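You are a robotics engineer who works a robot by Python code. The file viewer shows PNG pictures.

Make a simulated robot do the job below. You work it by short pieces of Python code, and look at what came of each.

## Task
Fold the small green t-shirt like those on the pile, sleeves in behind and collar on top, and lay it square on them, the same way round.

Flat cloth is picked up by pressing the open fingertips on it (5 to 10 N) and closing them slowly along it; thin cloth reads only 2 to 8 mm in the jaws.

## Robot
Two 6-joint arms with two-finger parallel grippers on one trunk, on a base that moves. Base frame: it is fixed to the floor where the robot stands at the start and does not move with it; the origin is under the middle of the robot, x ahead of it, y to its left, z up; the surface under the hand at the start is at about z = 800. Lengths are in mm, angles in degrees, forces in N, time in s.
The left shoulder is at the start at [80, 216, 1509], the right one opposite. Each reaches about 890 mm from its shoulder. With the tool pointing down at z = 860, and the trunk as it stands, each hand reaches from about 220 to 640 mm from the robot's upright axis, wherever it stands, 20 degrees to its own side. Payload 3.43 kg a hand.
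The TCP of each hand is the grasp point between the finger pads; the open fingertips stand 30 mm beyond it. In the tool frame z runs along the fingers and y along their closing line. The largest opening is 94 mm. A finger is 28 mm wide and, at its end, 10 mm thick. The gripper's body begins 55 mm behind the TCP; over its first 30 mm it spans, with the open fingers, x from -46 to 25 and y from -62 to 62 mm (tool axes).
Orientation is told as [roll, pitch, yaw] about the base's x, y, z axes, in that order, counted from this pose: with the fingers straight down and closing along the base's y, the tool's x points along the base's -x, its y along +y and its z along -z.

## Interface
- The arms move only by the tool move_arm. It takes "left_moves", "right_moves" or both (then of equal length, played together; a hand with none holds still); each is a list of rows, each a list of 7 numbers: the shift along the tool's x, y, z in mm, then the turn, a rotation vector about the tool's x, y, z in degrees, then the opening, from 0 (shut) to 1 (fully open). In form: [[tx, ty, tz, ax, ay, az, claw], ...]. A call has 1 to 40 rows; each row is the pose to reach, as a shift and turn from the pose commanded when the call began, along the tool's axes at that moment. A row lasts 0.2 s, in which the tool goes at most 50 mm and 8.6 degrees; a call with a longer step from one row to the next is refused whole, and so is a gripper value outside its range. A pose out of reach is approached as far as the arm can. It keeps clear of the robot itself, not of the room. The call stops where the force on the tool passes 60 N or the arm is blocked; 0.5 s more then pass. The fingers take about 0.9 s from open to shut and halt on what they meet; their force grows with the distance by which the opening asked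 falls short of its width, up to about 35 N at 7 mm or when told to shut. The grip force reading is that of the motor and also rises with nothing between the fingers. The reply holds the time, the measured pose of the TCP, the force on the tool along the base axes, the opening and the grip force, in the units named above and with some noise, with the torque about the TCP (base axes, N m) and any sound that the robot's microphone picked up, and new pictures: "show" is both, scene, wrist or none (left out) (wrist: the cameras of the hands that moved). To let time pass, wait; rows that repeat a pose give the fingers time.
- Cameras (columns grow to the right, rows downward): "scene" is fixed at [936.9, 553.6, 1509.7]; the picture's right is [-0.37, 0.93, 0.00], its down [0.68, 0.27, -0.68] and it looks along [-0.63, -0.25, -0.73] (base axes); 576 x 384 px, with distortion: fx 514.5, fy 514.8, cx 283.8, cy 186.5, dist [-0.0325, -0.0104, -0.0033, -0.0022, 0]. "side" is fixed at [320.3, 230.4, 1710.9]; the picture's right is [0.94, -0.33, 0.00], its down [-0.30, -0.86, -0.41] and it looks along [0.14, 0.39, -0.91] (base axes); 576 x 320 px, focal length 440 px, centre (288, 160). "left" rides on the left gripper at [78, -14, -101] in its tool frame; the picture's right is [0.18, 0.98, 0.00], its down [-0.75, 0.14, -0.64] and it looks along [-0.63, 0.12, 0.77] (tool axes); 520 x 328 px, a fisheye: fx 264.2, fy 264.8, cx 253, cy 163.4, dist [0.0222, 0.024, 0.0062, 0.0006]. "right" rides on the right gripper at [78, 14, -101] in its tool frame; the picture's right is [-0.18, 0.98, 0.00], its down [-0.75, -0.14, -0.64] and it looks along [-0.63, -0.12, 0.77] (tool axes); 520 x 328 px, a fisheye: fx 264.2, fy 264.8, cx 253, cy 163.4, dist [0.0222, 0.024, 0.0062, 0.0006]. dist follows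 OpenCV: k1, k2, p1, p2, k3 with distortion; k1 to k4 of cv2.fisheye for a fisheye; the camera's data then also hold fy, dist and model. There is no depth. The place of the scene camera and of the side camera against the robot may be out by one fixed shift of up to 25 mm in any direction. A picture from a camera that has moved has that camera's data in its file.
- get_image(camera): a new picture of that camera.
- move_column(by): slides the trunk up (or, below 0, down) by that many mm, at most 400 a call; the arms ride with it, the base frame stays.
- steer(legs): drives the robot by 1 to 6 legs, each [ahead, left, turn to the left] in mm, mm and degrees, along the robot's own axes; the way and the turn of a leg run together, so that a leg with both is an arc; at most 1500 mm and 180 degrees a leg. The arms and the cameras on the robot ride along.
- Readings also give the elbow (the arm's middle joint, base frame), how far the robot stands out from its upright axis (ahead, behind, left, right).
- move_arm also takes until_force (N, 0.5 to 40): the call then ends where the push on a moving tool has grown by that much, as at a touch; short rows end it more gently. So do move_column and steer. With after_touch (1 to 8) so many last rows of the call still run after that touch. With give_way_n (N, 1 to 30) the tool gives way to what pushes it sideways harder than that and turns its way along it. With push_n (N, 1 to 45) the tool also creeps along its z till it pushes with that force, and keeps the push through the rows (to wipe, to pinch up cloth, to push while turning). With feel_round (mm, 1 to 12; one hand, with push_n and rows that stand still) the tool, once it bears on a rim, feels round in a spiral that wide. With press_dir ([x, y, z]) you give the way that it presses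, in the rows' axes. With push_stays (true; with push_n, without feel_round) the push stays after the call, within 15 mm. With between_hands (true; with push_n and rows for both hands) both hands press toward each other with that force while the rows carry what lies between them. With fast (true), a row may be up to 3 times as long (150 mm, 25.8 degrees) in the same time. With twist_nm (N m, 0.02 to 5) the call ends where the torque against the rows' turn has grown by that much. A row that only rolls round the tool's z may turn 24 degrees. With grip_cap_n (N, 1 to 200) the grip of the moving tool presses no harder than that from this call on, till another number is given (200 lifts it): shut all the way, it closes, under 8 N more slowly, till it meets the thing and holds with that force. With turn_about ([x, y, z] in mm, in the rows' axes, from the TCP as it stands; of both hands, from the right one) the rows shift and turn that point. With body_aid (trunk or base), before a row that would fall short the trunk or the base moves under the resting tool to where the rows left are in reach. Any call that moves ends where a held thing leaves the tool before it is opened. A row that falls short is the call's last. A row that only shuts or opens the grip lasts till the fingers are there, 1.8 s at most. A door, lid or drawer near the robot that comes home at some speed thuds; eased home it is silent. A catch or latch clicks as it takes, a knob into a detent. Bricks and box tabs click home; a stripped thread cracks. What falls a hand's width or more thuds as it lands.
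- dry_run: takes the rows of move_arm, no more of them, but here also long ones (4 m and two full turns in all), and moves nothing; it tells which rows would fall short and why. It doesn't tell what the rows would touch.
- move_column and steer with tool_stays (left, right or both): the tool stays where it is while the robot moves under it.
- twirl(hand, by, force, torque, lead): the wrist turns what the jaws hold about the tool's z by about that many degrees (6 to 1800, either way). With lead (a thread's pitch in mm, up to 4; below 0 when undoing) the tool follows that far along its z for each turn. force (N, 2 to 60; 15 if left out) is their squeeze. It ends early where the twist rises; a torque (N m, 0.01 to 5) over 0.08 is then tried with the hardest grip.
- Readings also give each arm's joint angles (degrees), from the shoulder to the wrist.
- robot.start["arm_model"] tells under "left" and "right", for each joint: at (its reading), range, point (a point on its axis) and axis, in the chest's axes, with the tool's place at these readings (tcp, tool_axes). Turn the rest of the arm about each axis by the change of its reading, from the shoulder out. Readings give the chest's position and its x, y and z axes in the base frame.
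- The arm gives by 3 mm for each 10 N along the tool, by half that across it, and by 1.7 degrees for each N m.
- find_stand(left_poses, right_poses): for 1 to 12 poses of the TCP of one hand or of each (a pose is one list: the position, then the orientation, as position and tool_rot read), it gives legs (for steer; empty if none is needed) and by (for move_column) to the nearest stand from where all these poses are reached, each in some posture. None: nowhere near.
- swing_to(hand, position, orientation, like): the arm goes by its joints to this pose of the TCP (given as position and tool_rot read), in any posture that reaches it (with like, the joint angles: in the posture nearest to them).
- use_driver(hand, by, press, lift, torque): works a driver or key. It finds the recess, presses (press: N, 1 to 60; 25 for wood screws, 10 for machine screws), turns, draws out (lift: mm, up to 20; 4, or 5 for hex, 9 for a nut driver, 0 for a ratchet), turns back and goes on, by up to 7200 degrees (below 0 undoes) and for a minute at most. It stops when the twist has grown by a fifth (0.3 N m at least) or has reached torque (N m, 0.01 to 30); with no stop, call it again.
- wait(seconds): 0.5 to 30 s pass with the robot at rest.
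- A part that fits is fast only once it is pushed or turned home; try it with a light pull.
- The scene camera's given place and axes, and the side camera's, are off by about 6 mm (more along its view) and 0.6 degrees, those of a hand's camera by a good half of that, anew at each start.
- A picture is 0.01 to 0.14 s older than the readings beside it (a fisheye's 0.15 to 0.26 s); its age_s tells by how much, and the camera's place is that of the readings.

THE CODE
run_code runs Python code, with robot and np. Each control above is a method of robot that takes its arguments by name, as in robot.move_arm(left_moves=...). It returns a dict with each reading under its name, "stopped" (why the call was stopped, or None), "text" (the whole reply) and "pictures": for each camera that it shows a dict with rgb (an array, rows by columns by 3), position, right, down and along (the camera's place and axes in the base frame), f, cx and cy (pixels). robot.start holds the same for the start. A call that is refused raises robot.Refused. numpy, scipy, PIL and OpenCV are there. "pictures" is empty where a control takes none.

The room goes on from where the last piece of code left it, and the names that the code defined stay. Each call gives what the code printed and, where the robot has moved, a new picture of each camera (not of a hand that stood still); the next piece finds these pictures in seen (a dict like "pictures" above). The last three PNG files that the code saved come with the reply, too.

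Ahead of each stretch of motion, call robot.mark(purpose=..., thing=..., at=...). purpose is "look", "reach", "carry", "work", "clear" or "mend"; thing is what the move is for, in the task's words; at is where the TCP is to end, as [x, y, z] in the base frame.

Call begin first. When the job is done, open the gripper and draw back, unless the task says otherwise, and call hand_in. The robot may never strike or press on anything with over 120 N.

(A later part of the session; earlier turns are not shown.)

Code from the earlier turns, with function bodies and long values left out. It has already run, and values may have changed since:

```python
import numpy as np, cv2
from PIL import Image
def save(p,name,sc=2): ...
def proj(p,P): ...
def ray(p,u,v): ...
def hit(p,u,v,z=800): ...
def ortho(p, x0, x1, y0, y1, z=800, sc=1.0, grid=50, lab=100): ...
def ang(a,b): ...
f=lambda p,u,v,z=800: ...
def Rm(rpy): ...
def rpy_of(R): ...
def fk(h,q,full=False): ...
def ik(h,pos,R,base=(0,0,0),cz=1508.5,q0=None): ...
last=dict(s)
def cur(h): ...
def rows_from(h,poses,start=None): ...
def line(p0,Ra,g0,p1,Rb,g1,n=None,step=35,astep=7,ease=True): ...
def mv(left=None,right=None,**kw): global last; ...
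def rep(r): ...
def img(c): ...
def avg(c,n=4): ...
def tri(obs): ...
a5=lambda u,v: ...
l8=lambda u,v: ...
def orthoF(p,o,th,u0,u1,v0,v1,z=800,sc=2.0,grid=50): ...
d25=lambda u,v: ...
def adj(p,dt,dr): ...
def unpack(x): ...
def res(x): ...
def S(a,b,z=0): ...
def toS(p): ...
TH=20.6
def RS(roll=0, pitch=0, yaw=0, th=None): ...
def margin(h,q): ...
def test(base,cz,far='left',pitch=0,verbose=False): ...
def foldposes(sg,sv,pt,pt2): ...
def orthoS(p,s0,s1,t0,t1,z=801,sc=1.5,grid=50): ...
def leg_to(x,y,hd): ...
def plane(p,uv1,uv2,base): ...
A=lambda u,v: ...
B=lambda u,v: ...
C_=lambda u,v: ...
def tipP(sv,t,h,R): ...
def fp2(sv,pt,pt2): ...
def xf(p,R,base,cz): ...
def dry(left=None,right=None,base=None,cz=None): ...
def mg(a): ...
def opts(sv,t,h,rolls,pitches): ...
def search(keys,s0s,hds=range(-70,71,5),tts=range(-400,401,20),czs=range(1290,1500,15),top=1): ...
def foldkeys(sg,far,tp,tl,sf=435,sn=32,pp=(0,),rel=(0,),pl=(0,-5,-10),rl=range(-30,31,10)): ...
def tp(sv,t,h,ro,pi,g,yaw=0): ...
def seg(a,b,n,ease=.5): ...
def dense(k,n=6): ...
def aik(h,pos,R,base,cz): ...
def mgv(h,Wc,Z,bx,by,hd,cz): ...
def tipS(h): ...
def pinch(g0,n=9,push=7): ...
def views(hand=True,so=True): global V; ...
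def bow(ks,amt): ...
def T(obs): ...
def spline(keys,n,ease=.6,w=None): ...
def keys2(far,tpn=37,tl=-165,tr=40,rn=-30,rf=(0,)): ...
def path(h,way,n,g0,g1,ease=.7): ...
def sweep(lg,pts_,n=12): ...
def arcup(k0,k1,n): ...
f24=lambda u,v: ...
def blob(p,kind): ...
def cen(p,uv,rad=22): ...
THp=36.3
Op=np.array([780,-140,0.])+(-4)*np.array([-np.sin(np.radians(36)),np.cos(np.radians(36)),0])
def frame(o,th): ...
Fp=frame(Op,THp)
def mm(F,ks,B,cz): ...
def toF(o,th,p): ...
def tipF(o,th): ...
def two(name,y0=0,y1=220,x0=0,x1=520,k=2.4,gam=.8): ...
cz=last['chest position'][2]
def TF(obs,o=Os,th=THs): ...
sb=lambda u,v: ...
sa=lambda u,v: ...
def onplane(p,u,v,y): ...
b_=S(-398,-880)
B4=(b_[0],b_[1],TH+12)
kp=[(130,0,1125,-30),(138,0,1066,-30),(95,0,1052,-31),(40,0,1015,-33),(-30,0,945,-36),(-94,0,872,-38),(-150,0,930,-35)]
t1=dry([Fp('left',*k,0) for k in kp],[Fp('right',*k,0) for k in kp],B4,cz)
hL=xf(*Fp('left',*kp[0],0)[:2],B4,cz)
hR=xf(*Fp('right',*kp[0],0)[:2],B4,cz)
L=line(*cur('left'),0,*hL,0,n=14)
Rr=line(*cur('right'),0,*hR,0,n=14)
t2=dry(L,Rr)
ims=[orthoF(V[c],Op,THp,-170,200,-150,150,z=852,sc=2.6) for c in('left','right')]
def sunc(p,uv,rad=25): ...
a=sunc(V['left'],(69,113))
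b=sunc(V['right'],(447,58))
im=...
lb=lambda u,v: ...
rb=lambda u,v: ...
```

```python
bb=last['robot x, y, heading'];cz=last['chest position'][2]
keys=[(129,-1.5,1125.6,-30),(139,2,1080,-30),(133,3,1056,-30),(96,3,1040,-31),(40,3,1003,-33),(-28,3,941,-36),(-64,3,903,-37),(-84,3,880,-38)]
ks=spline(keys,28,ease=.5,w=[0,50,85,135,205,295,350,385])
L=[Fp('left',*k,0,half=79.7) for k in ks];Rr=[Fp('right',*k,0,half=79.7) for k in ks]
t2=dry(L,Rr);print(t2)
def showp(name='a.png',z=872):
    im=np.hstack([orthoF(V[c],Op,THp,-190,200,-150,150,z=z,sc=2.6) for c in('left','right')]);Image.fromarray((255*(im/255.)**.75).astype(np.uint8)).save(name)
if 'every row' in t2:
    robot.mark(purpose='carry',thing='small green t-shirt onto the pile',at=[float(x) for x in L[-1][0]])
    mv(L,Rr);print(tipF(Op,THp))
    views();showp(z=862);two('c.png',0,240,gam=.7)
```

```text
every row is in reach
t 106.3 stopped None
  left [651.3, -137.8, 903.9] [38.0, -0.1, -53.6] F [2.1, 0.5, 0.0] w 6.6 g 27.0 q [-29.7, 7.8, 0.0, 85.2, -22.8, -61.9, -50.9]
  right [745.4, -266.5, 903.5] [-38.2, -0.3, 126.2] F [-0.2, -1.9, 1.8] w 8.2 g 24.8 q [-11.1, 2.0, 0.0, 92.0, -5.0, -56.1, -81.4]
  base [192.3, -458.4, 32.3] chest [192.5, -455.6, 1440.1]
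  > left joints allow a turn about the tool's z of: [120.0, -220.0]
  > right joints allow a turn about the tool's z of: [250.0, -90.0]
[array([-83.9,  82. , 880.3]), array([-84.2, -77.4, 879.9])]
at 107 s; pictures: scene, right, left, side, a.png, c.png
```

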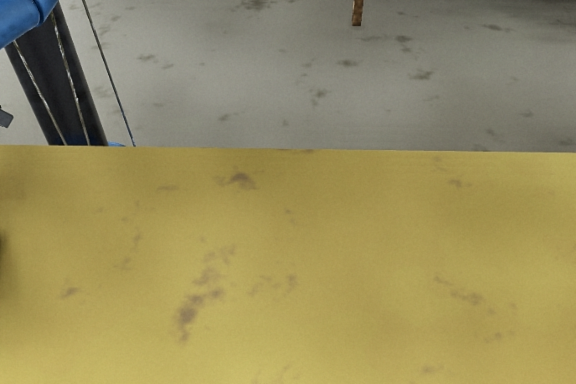

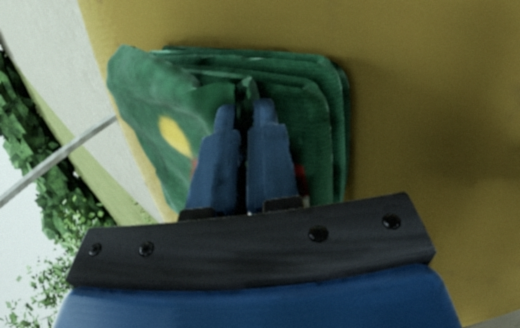

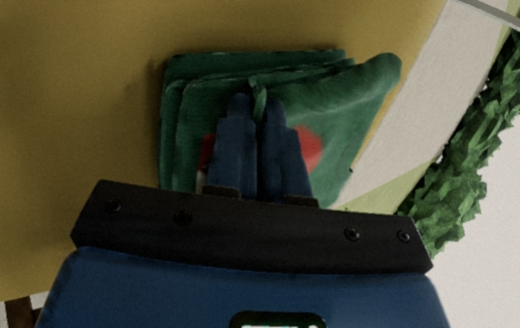

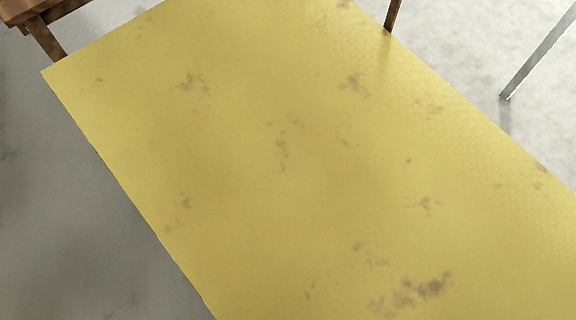

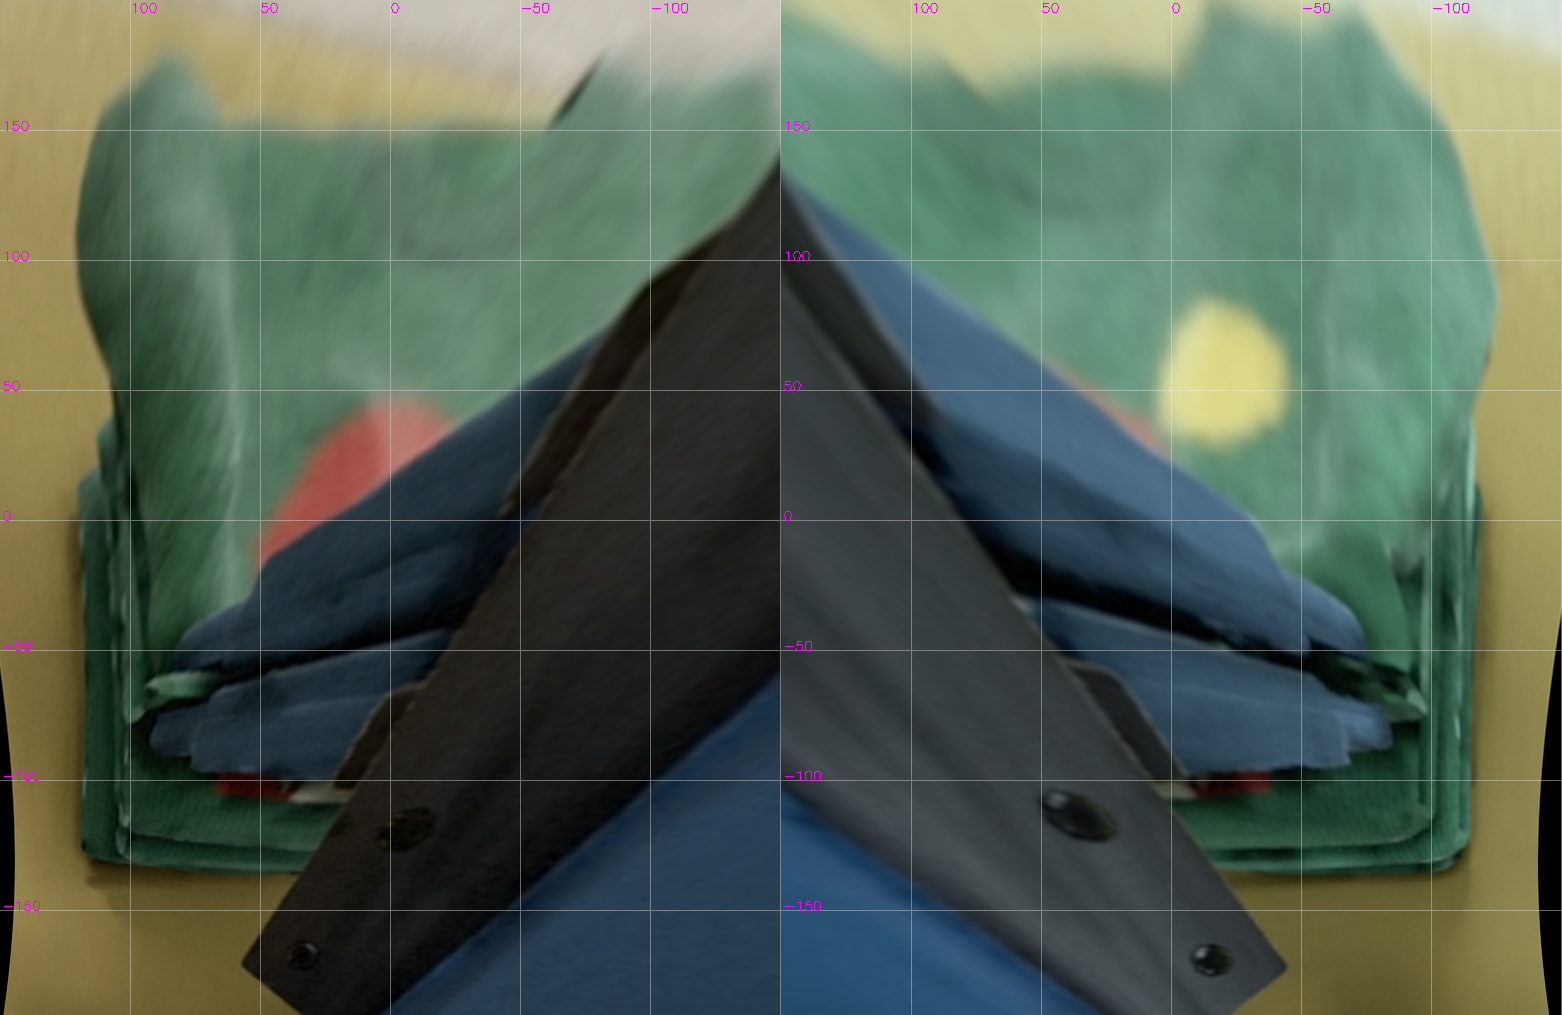

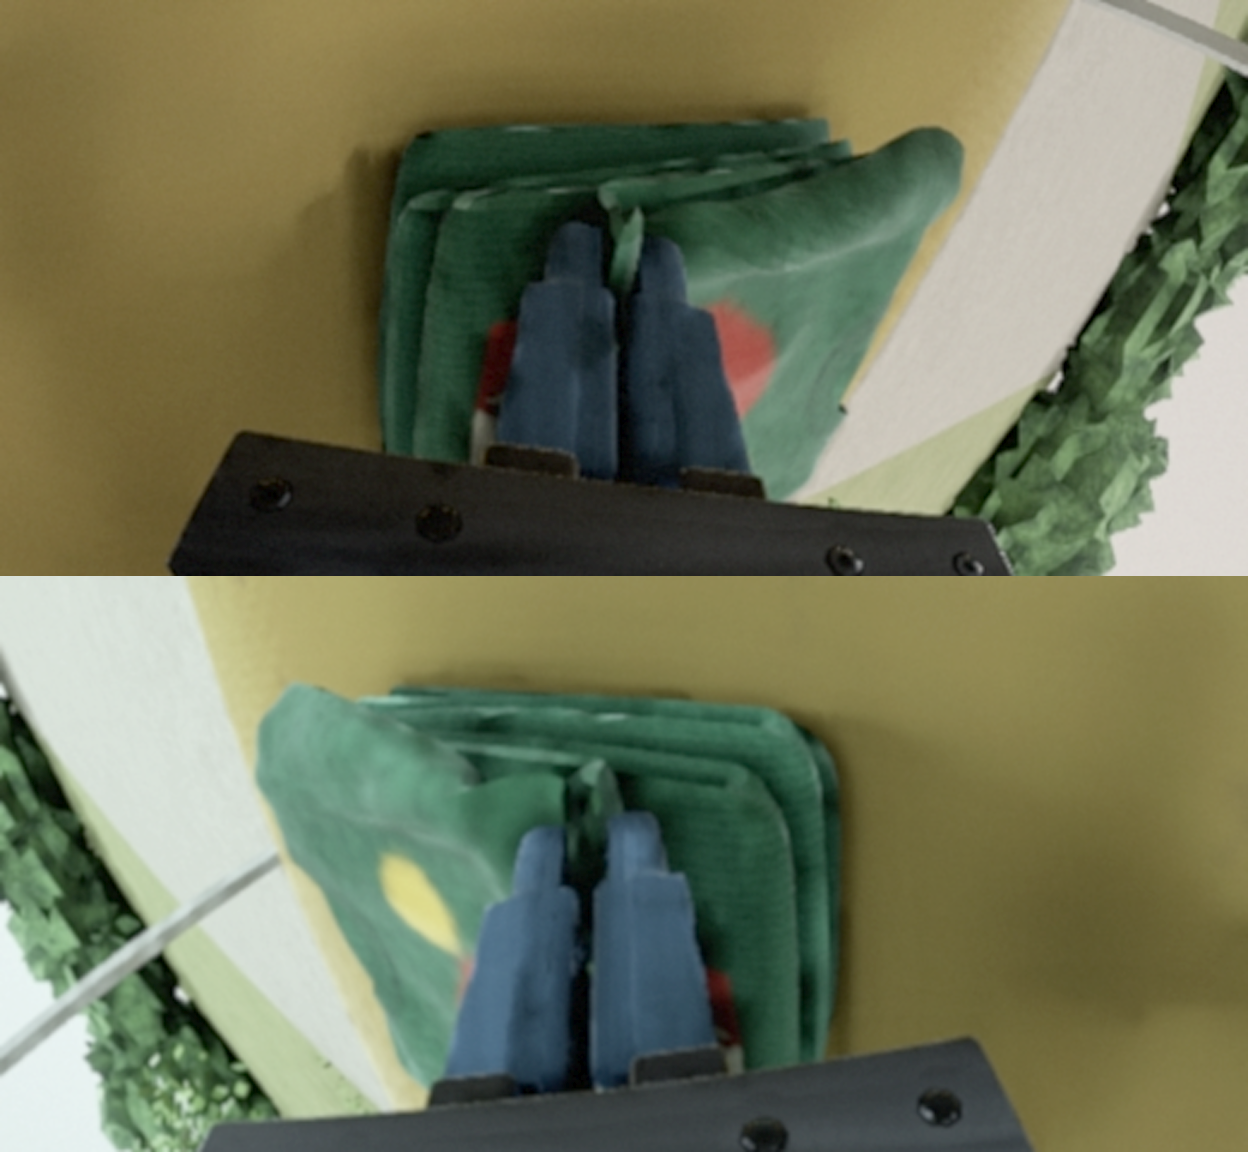

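```python
V=views()
rowsim=[]
for z in(872,885):
    rowsim.append(np.hstack([orthoF(V[c],Op,THp,-60,180,-140,140,z=z,sc=2.4) for c in('left','right')]))
im=np.vstack(rowsim);Image.fromarray((255*(im/255.)**.75).astype(np.uint8)).save('a.png')
im=np.hstack([cv2.resize(V['left']['rgb'][30:220,240:420],None,fx=5,fy=5,interpolation=cv2.INTER_CUBIC),cv2.resize(V['right']['rgb'][30:220,90:270],None,fx=5,fy=5,interpolation=cv2.INTER_CUBIC)])
Image.fromarray((255*(im/255.)**.75).astype(np.uint8)).save('b.png')
```

```text
at 107 s; pictures: a.png, b.png
```

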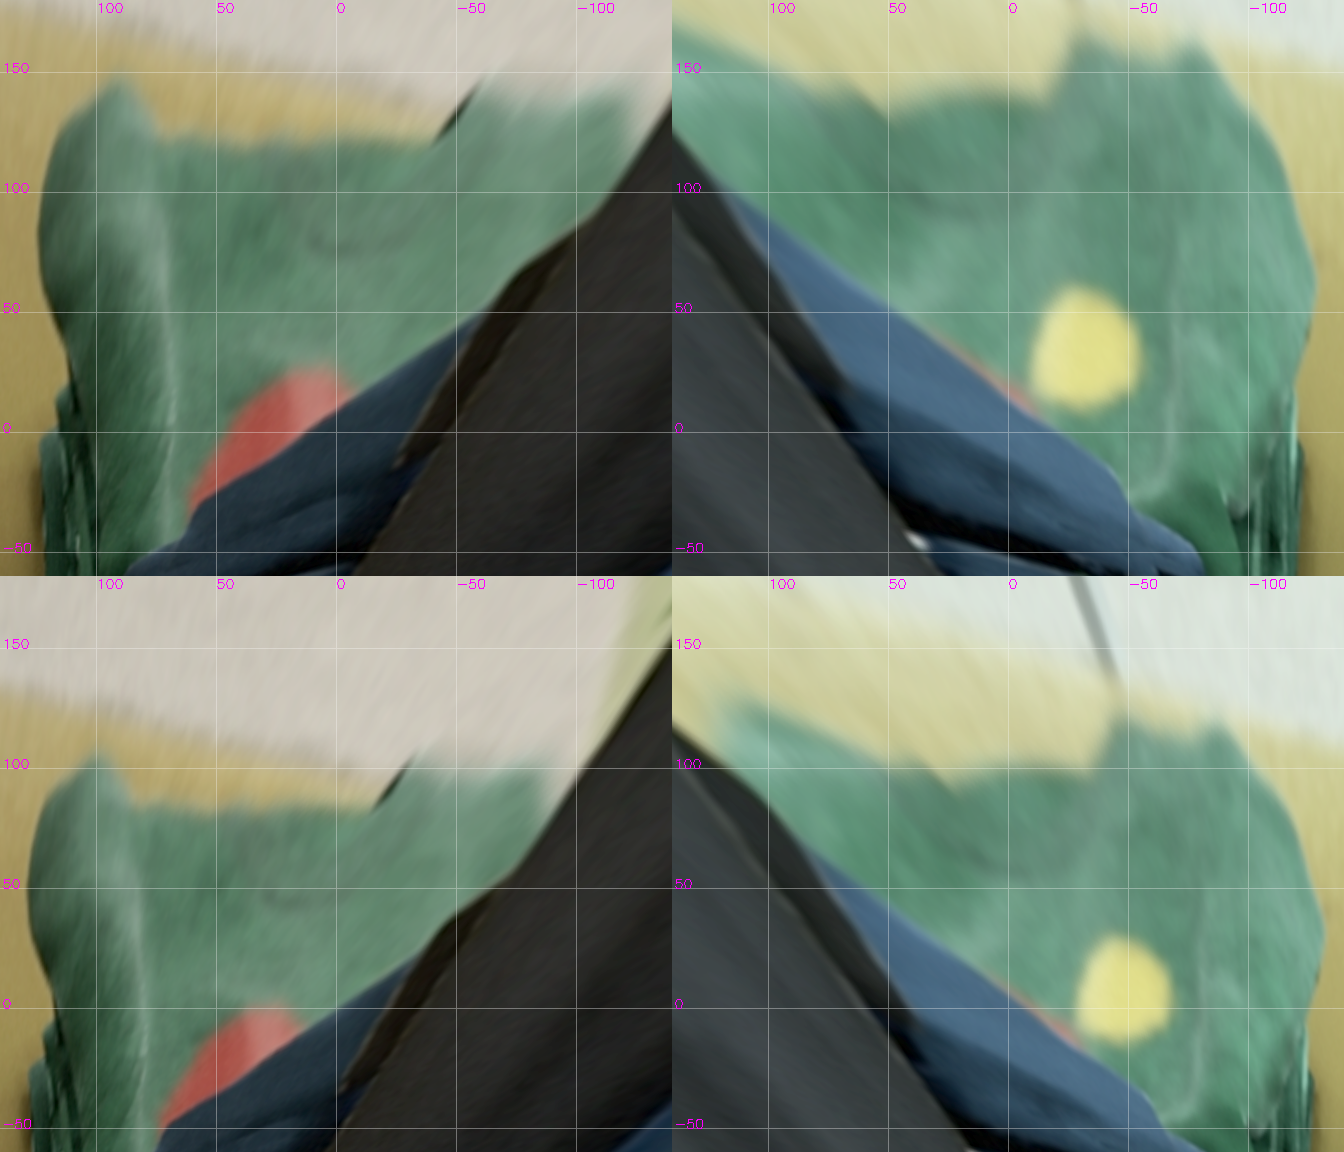

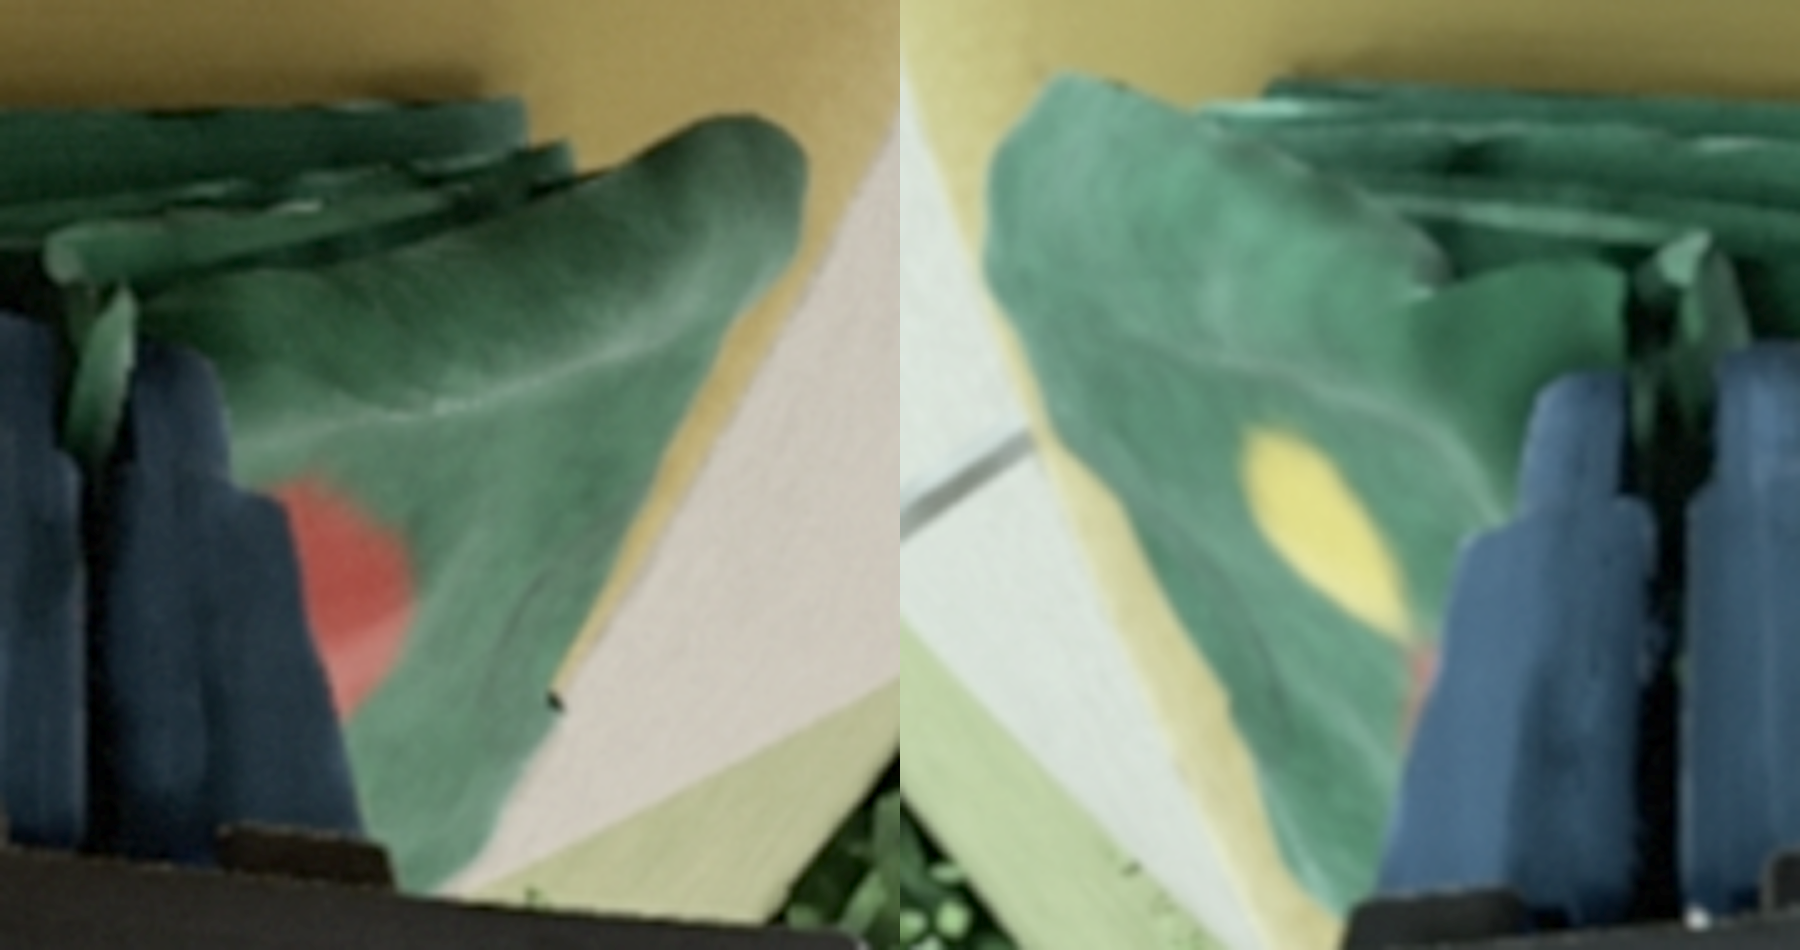

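```python
def both(ks,half=79.7): return [Fp('left',*k,half=half) for k in ks],[Fp('right',*k,half=half) for k in ks]
L,Rr=both([(-88,3,878,-38,0),(-93,3,876,-39,0),(-96,3,875,-40,0)])
robot.mark(purpose='carry',thing='small green t-shirt onto the pile',at=[float(x) for x in L[-1][0]])
mv(L,Rr)
L,Rr=both([(-97,3,877,-40,.2),(-100,3,881,-40,.35),(-106,3,885,-39,.5),(-114,3,889,-38,.62),(-124,3,895,-37,.66),(-134,3,905,-35,.66),(-140,3,920,-32,.66),(-140,3,938,-28,.66),(-134,3,955,-24,.66),(-126,3,966,-21,.66)])
t2=dry(L,Rr);print(t2)
if 'every row' in t2:
    robot.mark(purpose='clear',thing='small green t-shirt on the pile',at=[float(x) for x in L[-1][0]])
    mv(L,Rr);print(tipF(Op,THp))
    views();showp(z=872);two('c.png',0,240,gam=.7)
```

```text
t 108.4 stopped None
  left [640.0, -145.0, 898.4] [39.9, 0.0, -53.7] F [0.5, -0.8, 1.3] w 6.6 g 26.4 q [-31.1, 5.3, 0.0, 86.5, -25.2, -60.0, -48.3]
  right [734.9, -273.1, 898.7] [-39.8, 0.4, 126.5] F [0.4, -2.9, 2.6] w 8.2 g 25.1 q [-11.8, -0.5, 0.0, 93.4, -6.4, -53.5, -80.6]
  base [192.3, -458.4, 32.3] chest [192.4, -455.6, 1440.1]
  > left joints allow a turn about the tool's z of: [120.0, -220.0]
  > right joints allow a turn about the tool's z of: [250.0, -90.0]
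every row is in reach
t 111.1 stopped None
  left [622.7, -157.2, 994.0] [21.1, -0.1, -53.9] F [-1.9, -1.6, -2.0] w 61.7 g 0.2 q [-28.1, 12.1, 0.0, 101.2, -11.0, -95.1, -60.8]
  right [717.4, -286.6, 993.8] [-21.0, -0.3, 126.1] F [-1.0, -2.0, 1.6] w 61.4 g 0.0 q [-10.8, 7.5, 0.0, 107.3, -2.3, -93.9, -83.5]
  base [192.3, -458.4, 32.3] chest [192.5, -455.5, 1440.0]
  > left joints allow a turn about the tool's z of: [110.0, -230.0]
  > right joints allow a turn about the tool's z of: [250.0, -80.0]
[array([-126.1,   83.2,  966. ]), array([-126.5,  -77. ,  965.8])]
at 111 s; pictures: scene, right, left, side, a.png, c.png
```

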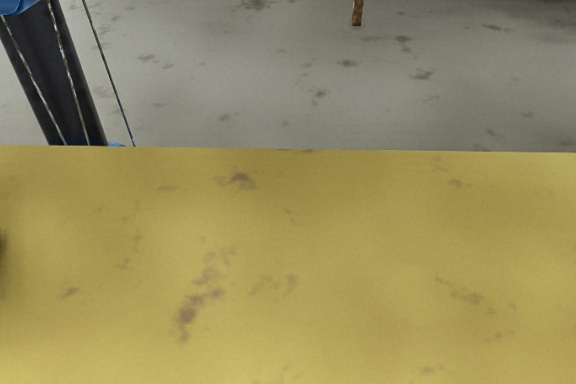

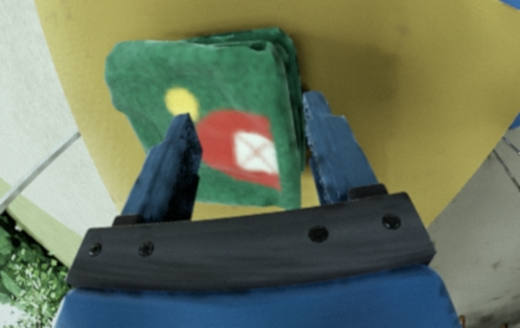

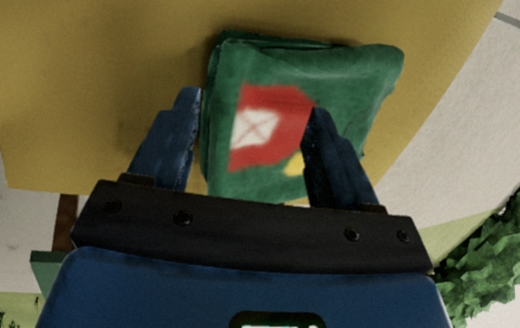

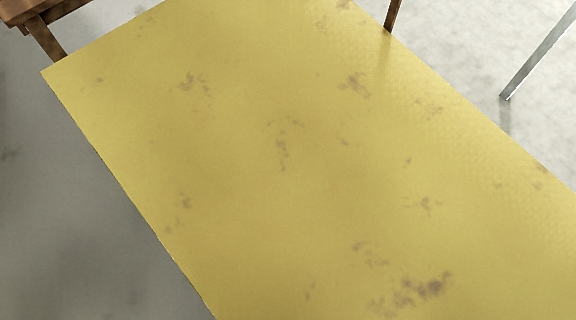

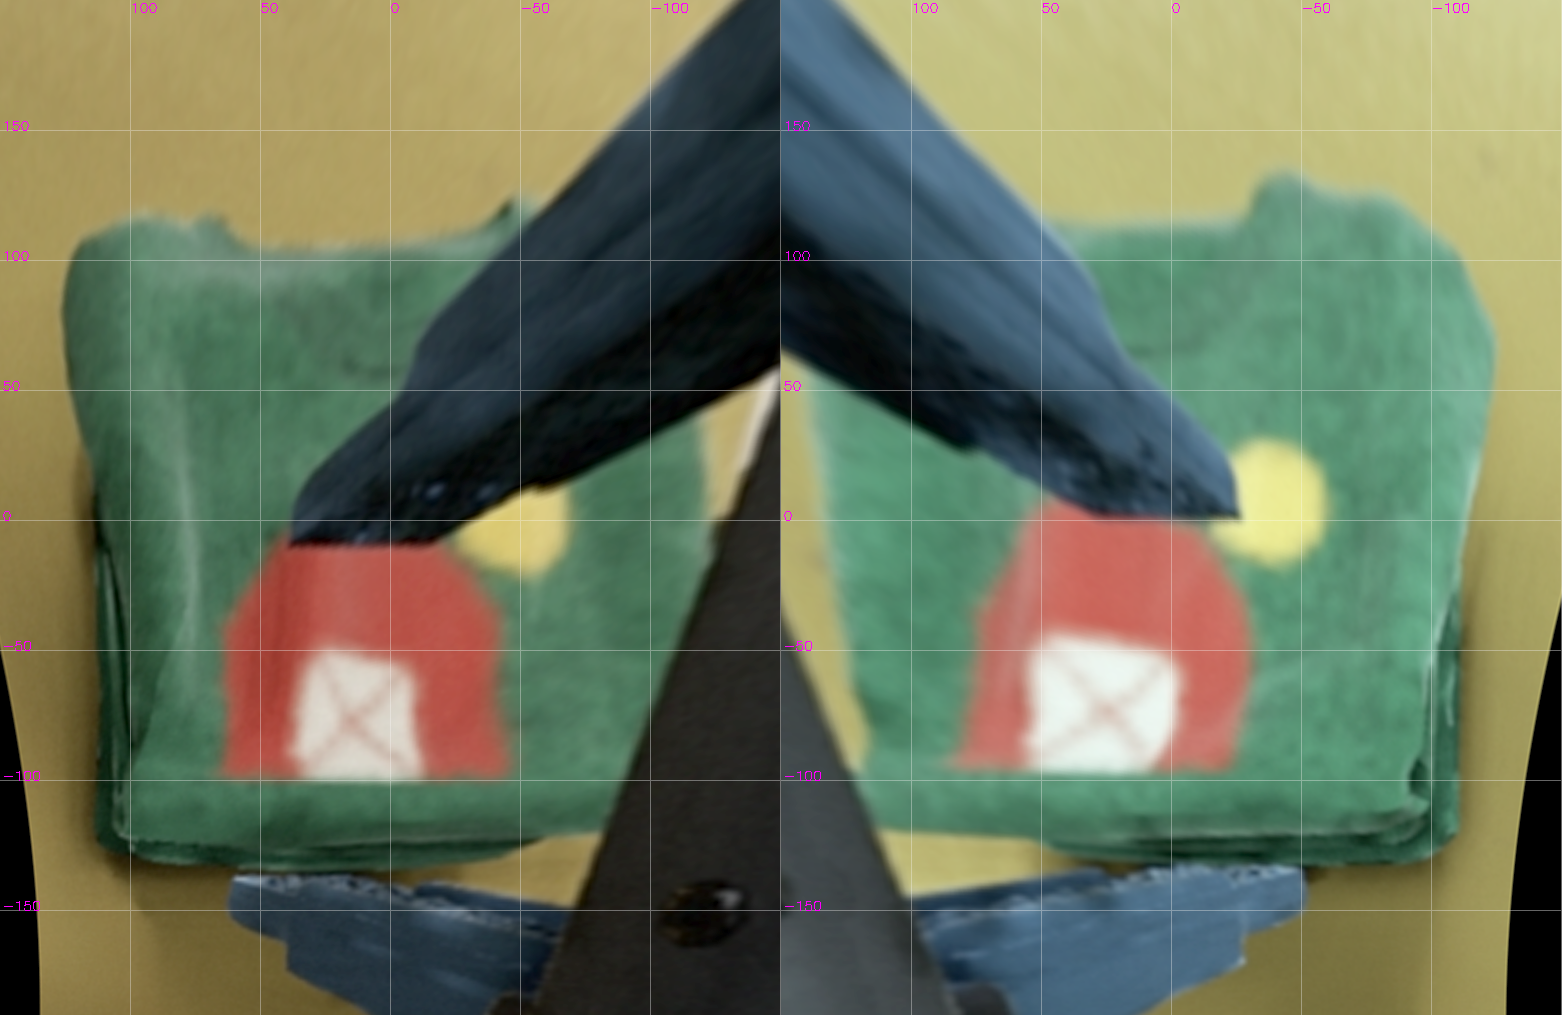

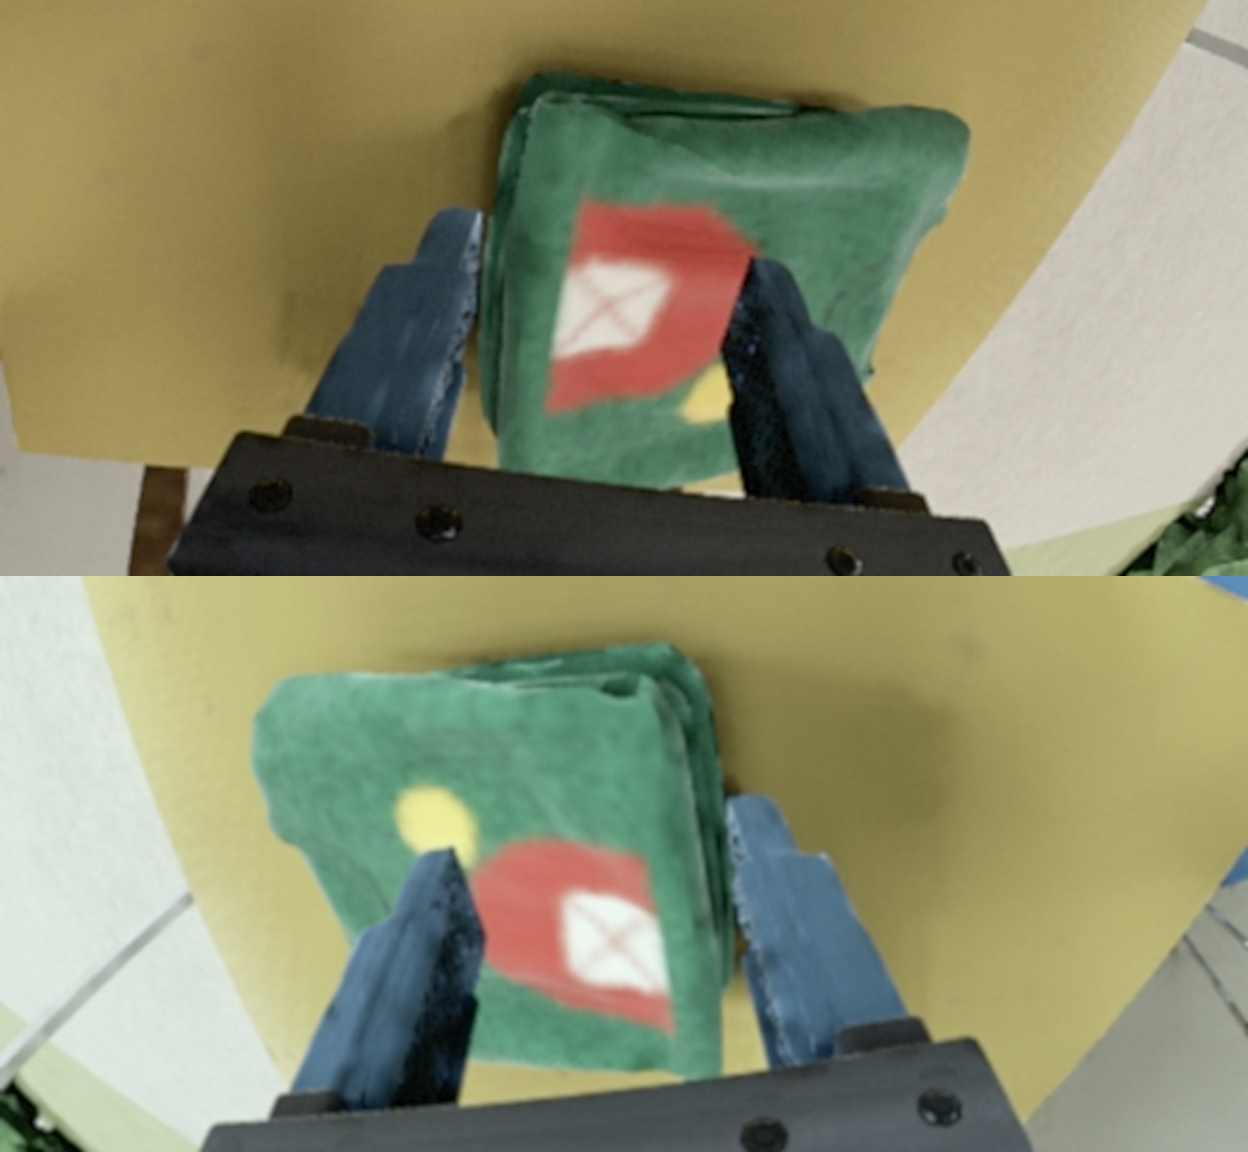

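```python
bb=last['robot x, y, heading'];cz=last['chest position'][2]
def mm2(ks,cz_): return [[round(float(mg(aik(h,*Fp(h,*k[:4],0,half=k[4])[:2],bb,cz_))),1) for h in('left','right')] for k in ks]
for czz in(1300,1280,1260):
    for pi in(0,-4,-8):print(czz,pi,mm2([(72,2,862,pi,165),(72,2,862,pi,100),(72,2,910,pi,150)],czz))
```

```text
1300 0 [[-1.2, -5.1], [-5.2, -5.0], [1.2, -1.9]]
1300 -4 [[2.6, -1.2], [-1.5, -1.1], [5.0, 2.1]]
1300 -8 [[6.2, 2.5], [2.1, 2.6], [8.8, 6.0]]
1280 0 [[0.2, -3.7], [-3.8, -3.6], [2.2, -0.8]]
1280 -4 [[4.0, 0.2], [-0.1, 0.3], [6.1, 3.2]]
1280 -8 [[7.7, 4.0], [3.5, 4.1], [9.9, 7.1]]
1260 0 [[1.5, -2.5], [-2.5, -2.4], [3.2, 0.1]]
1260 -4 [[5.4, 1.5], [1.2, 1.6], [7.1, 4.1]]
1260 -8 [[9.1, 5.3], [4.9, 5.4], [10.9, 8.1]]
at 111 s; pictures: none, as the robot has not moved
```

```python
G4=42/94
L=line(*cur('left'),.66,*Fp('left',70,2,1030,-8,G4,half=168),n=9);Rr=line(*cur('right'),.66,*Fp('right',70,2,1030,-8,G4,half=168),n=9)
t2=dry(L,Rr);print(t2)
if 'every row' in t2:
    robot.mark(purpose='mend',thing='spread shoulder folds of the small green t-shirt',at=[float(x) for x in Fp('left',70,2,865,-8,G4,half=168)[0]])
    mv(L,Rr);print(tipF(Op,THp))
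    views();topV=dict(V);showp(z=875);two('c.png',0,240,gam=.7)
```

```text
every row is in reach
t 114.2 stopped None
  left [735.1, 32.3, 1059.9] [7.9, 0.1, -53.8] F [-2.5, -2.4, 1.1] w 41.6 g 0.0 q [-8.8, 49.6, 0.0, 52.4, -1.8, -94.3, -77.5]
  right [933.2, -238.1, 1059.7] [-8.1, 0.2, 126.2] F [-1.1, -2.2, 1.6] w 56.8 g 0.1 q [-0.3, 53.7, 0.0, 44.3, 0.3, -89.9, -93.7]
  base [192.3, -458.4, 32.3] chest [192.6, -455.5, 1440.0]
  > left joints allow a turn about the tool's z of: [90.0, -250.0]
  > right joints allow a turn about the tool's z of: [260.0, -70.0]
[array([  70. ,  169.5, 1030.2]), array([  69.6, -165.9, 1030. ])]
at 115 s; pictures: scene, right, left, side, a.png, c.png
```

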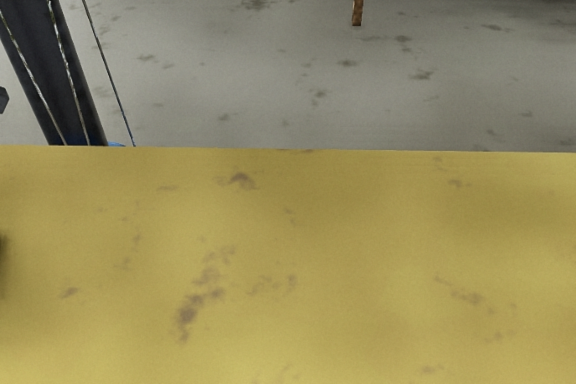

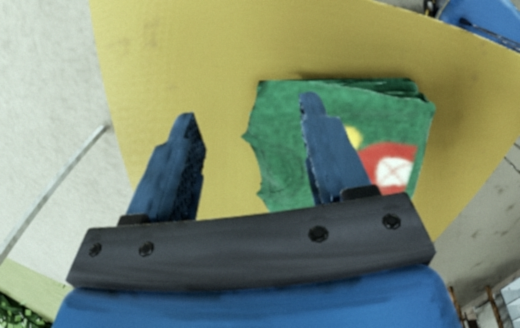

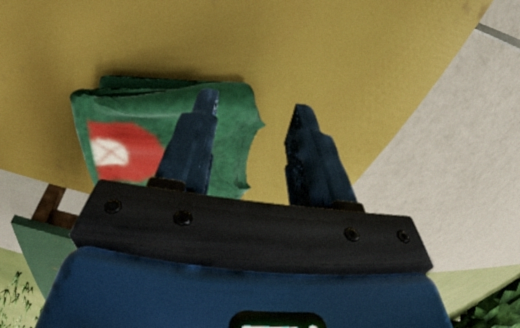

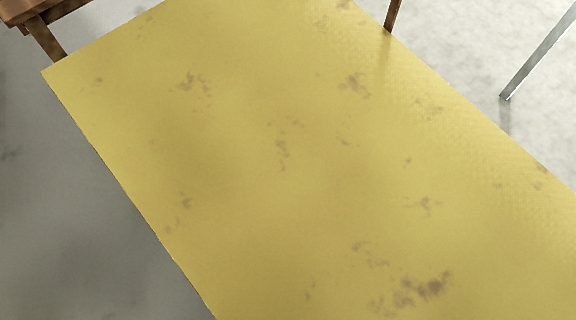

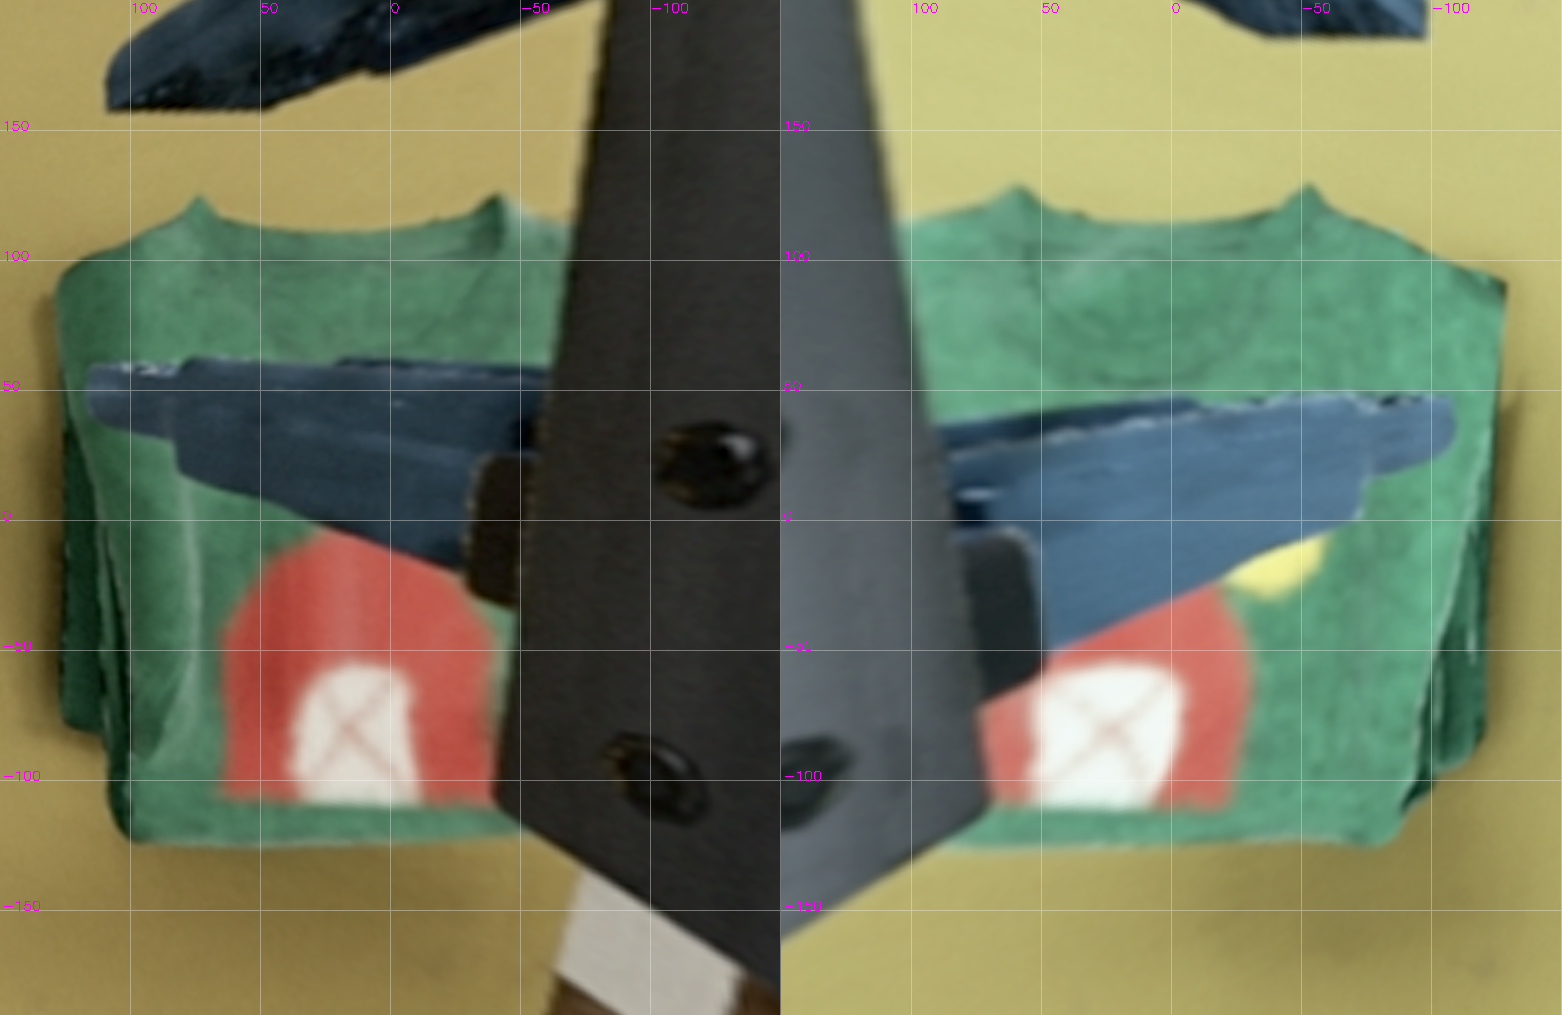

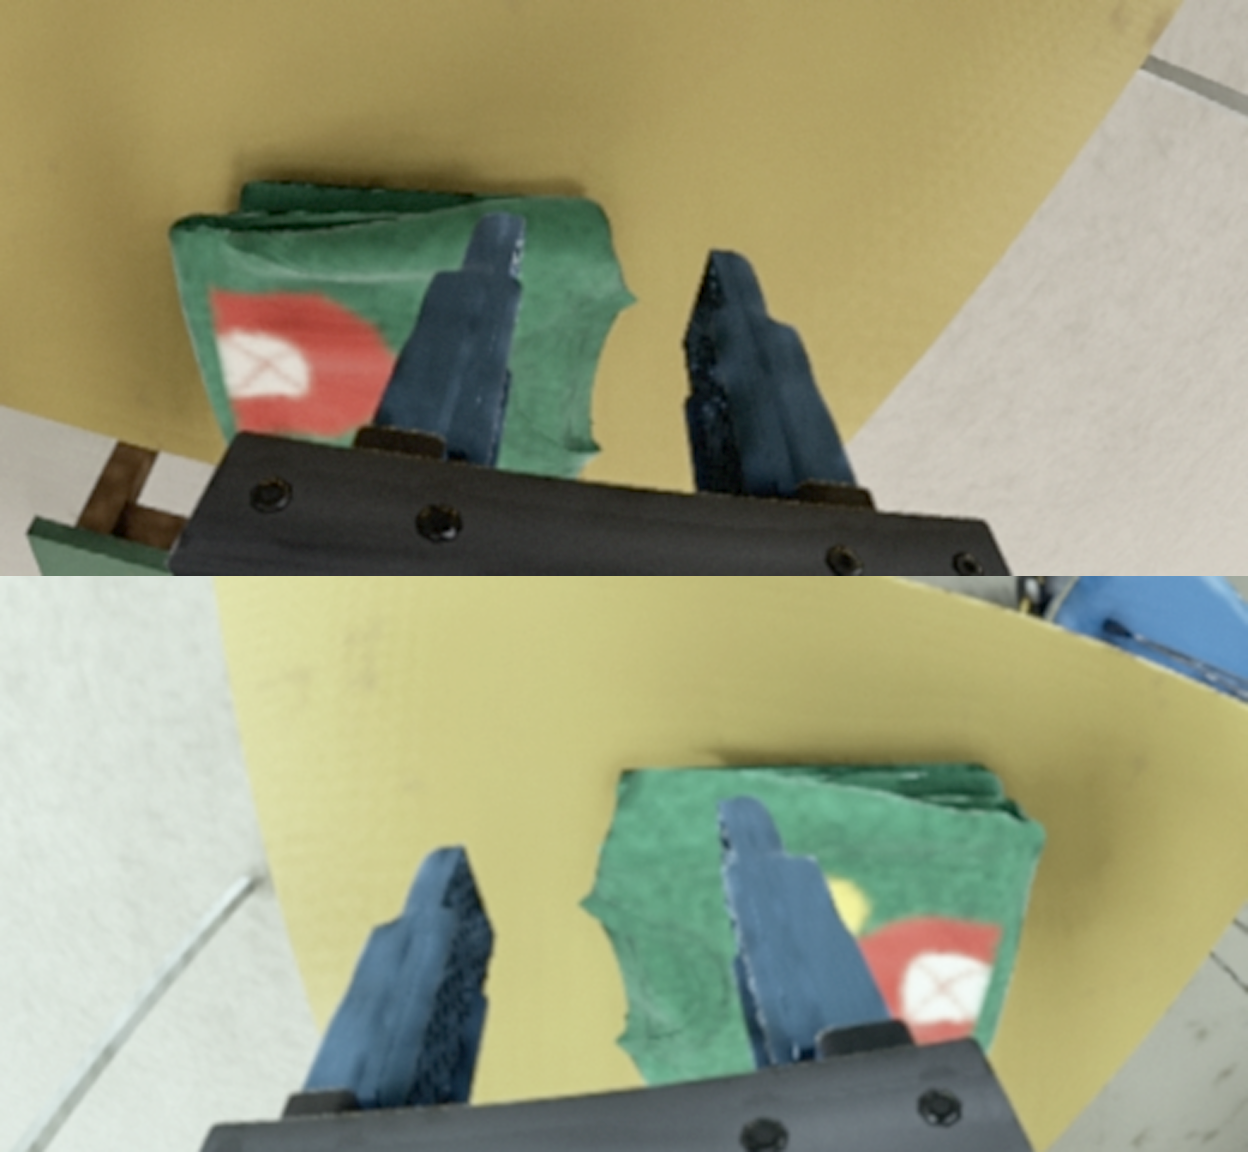

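```python
r=robot.move_column(by=-150);last.update(r);rep(r);print(tipF(Op,THp))
views();sideV=dict(V);two('c.png',0,240,gam=.7)
```

```text
t 117.0 stopped None
  left [734.6, 32.1, 910.3] [8.0, 0.1, -53.8] F [-1.9, -1.2, 1.1] w 41.6 g 0.1 q [-8.8, 49.4, 0.0, 52.6, -1.8, -94.3, -77.5]
  right [933.7, -237.9, 910.4] [-8.2, 0.2, 126.2] F [0.2, -2.6, 0.9] w 41.9 g 0.0 q [-0.3, 53.9, 0.0, 43.9, 0.3, -89.6, -93.7]
  base [192.3, -458.4, 32.3] chest [192.3, -455.7, 1290.6]
[array([ 69.5, 169.6, 880.6]), array([  70.2, -166. ,  880.7])]
at 117 s; pictures: scene, right, left, side, c.png
```

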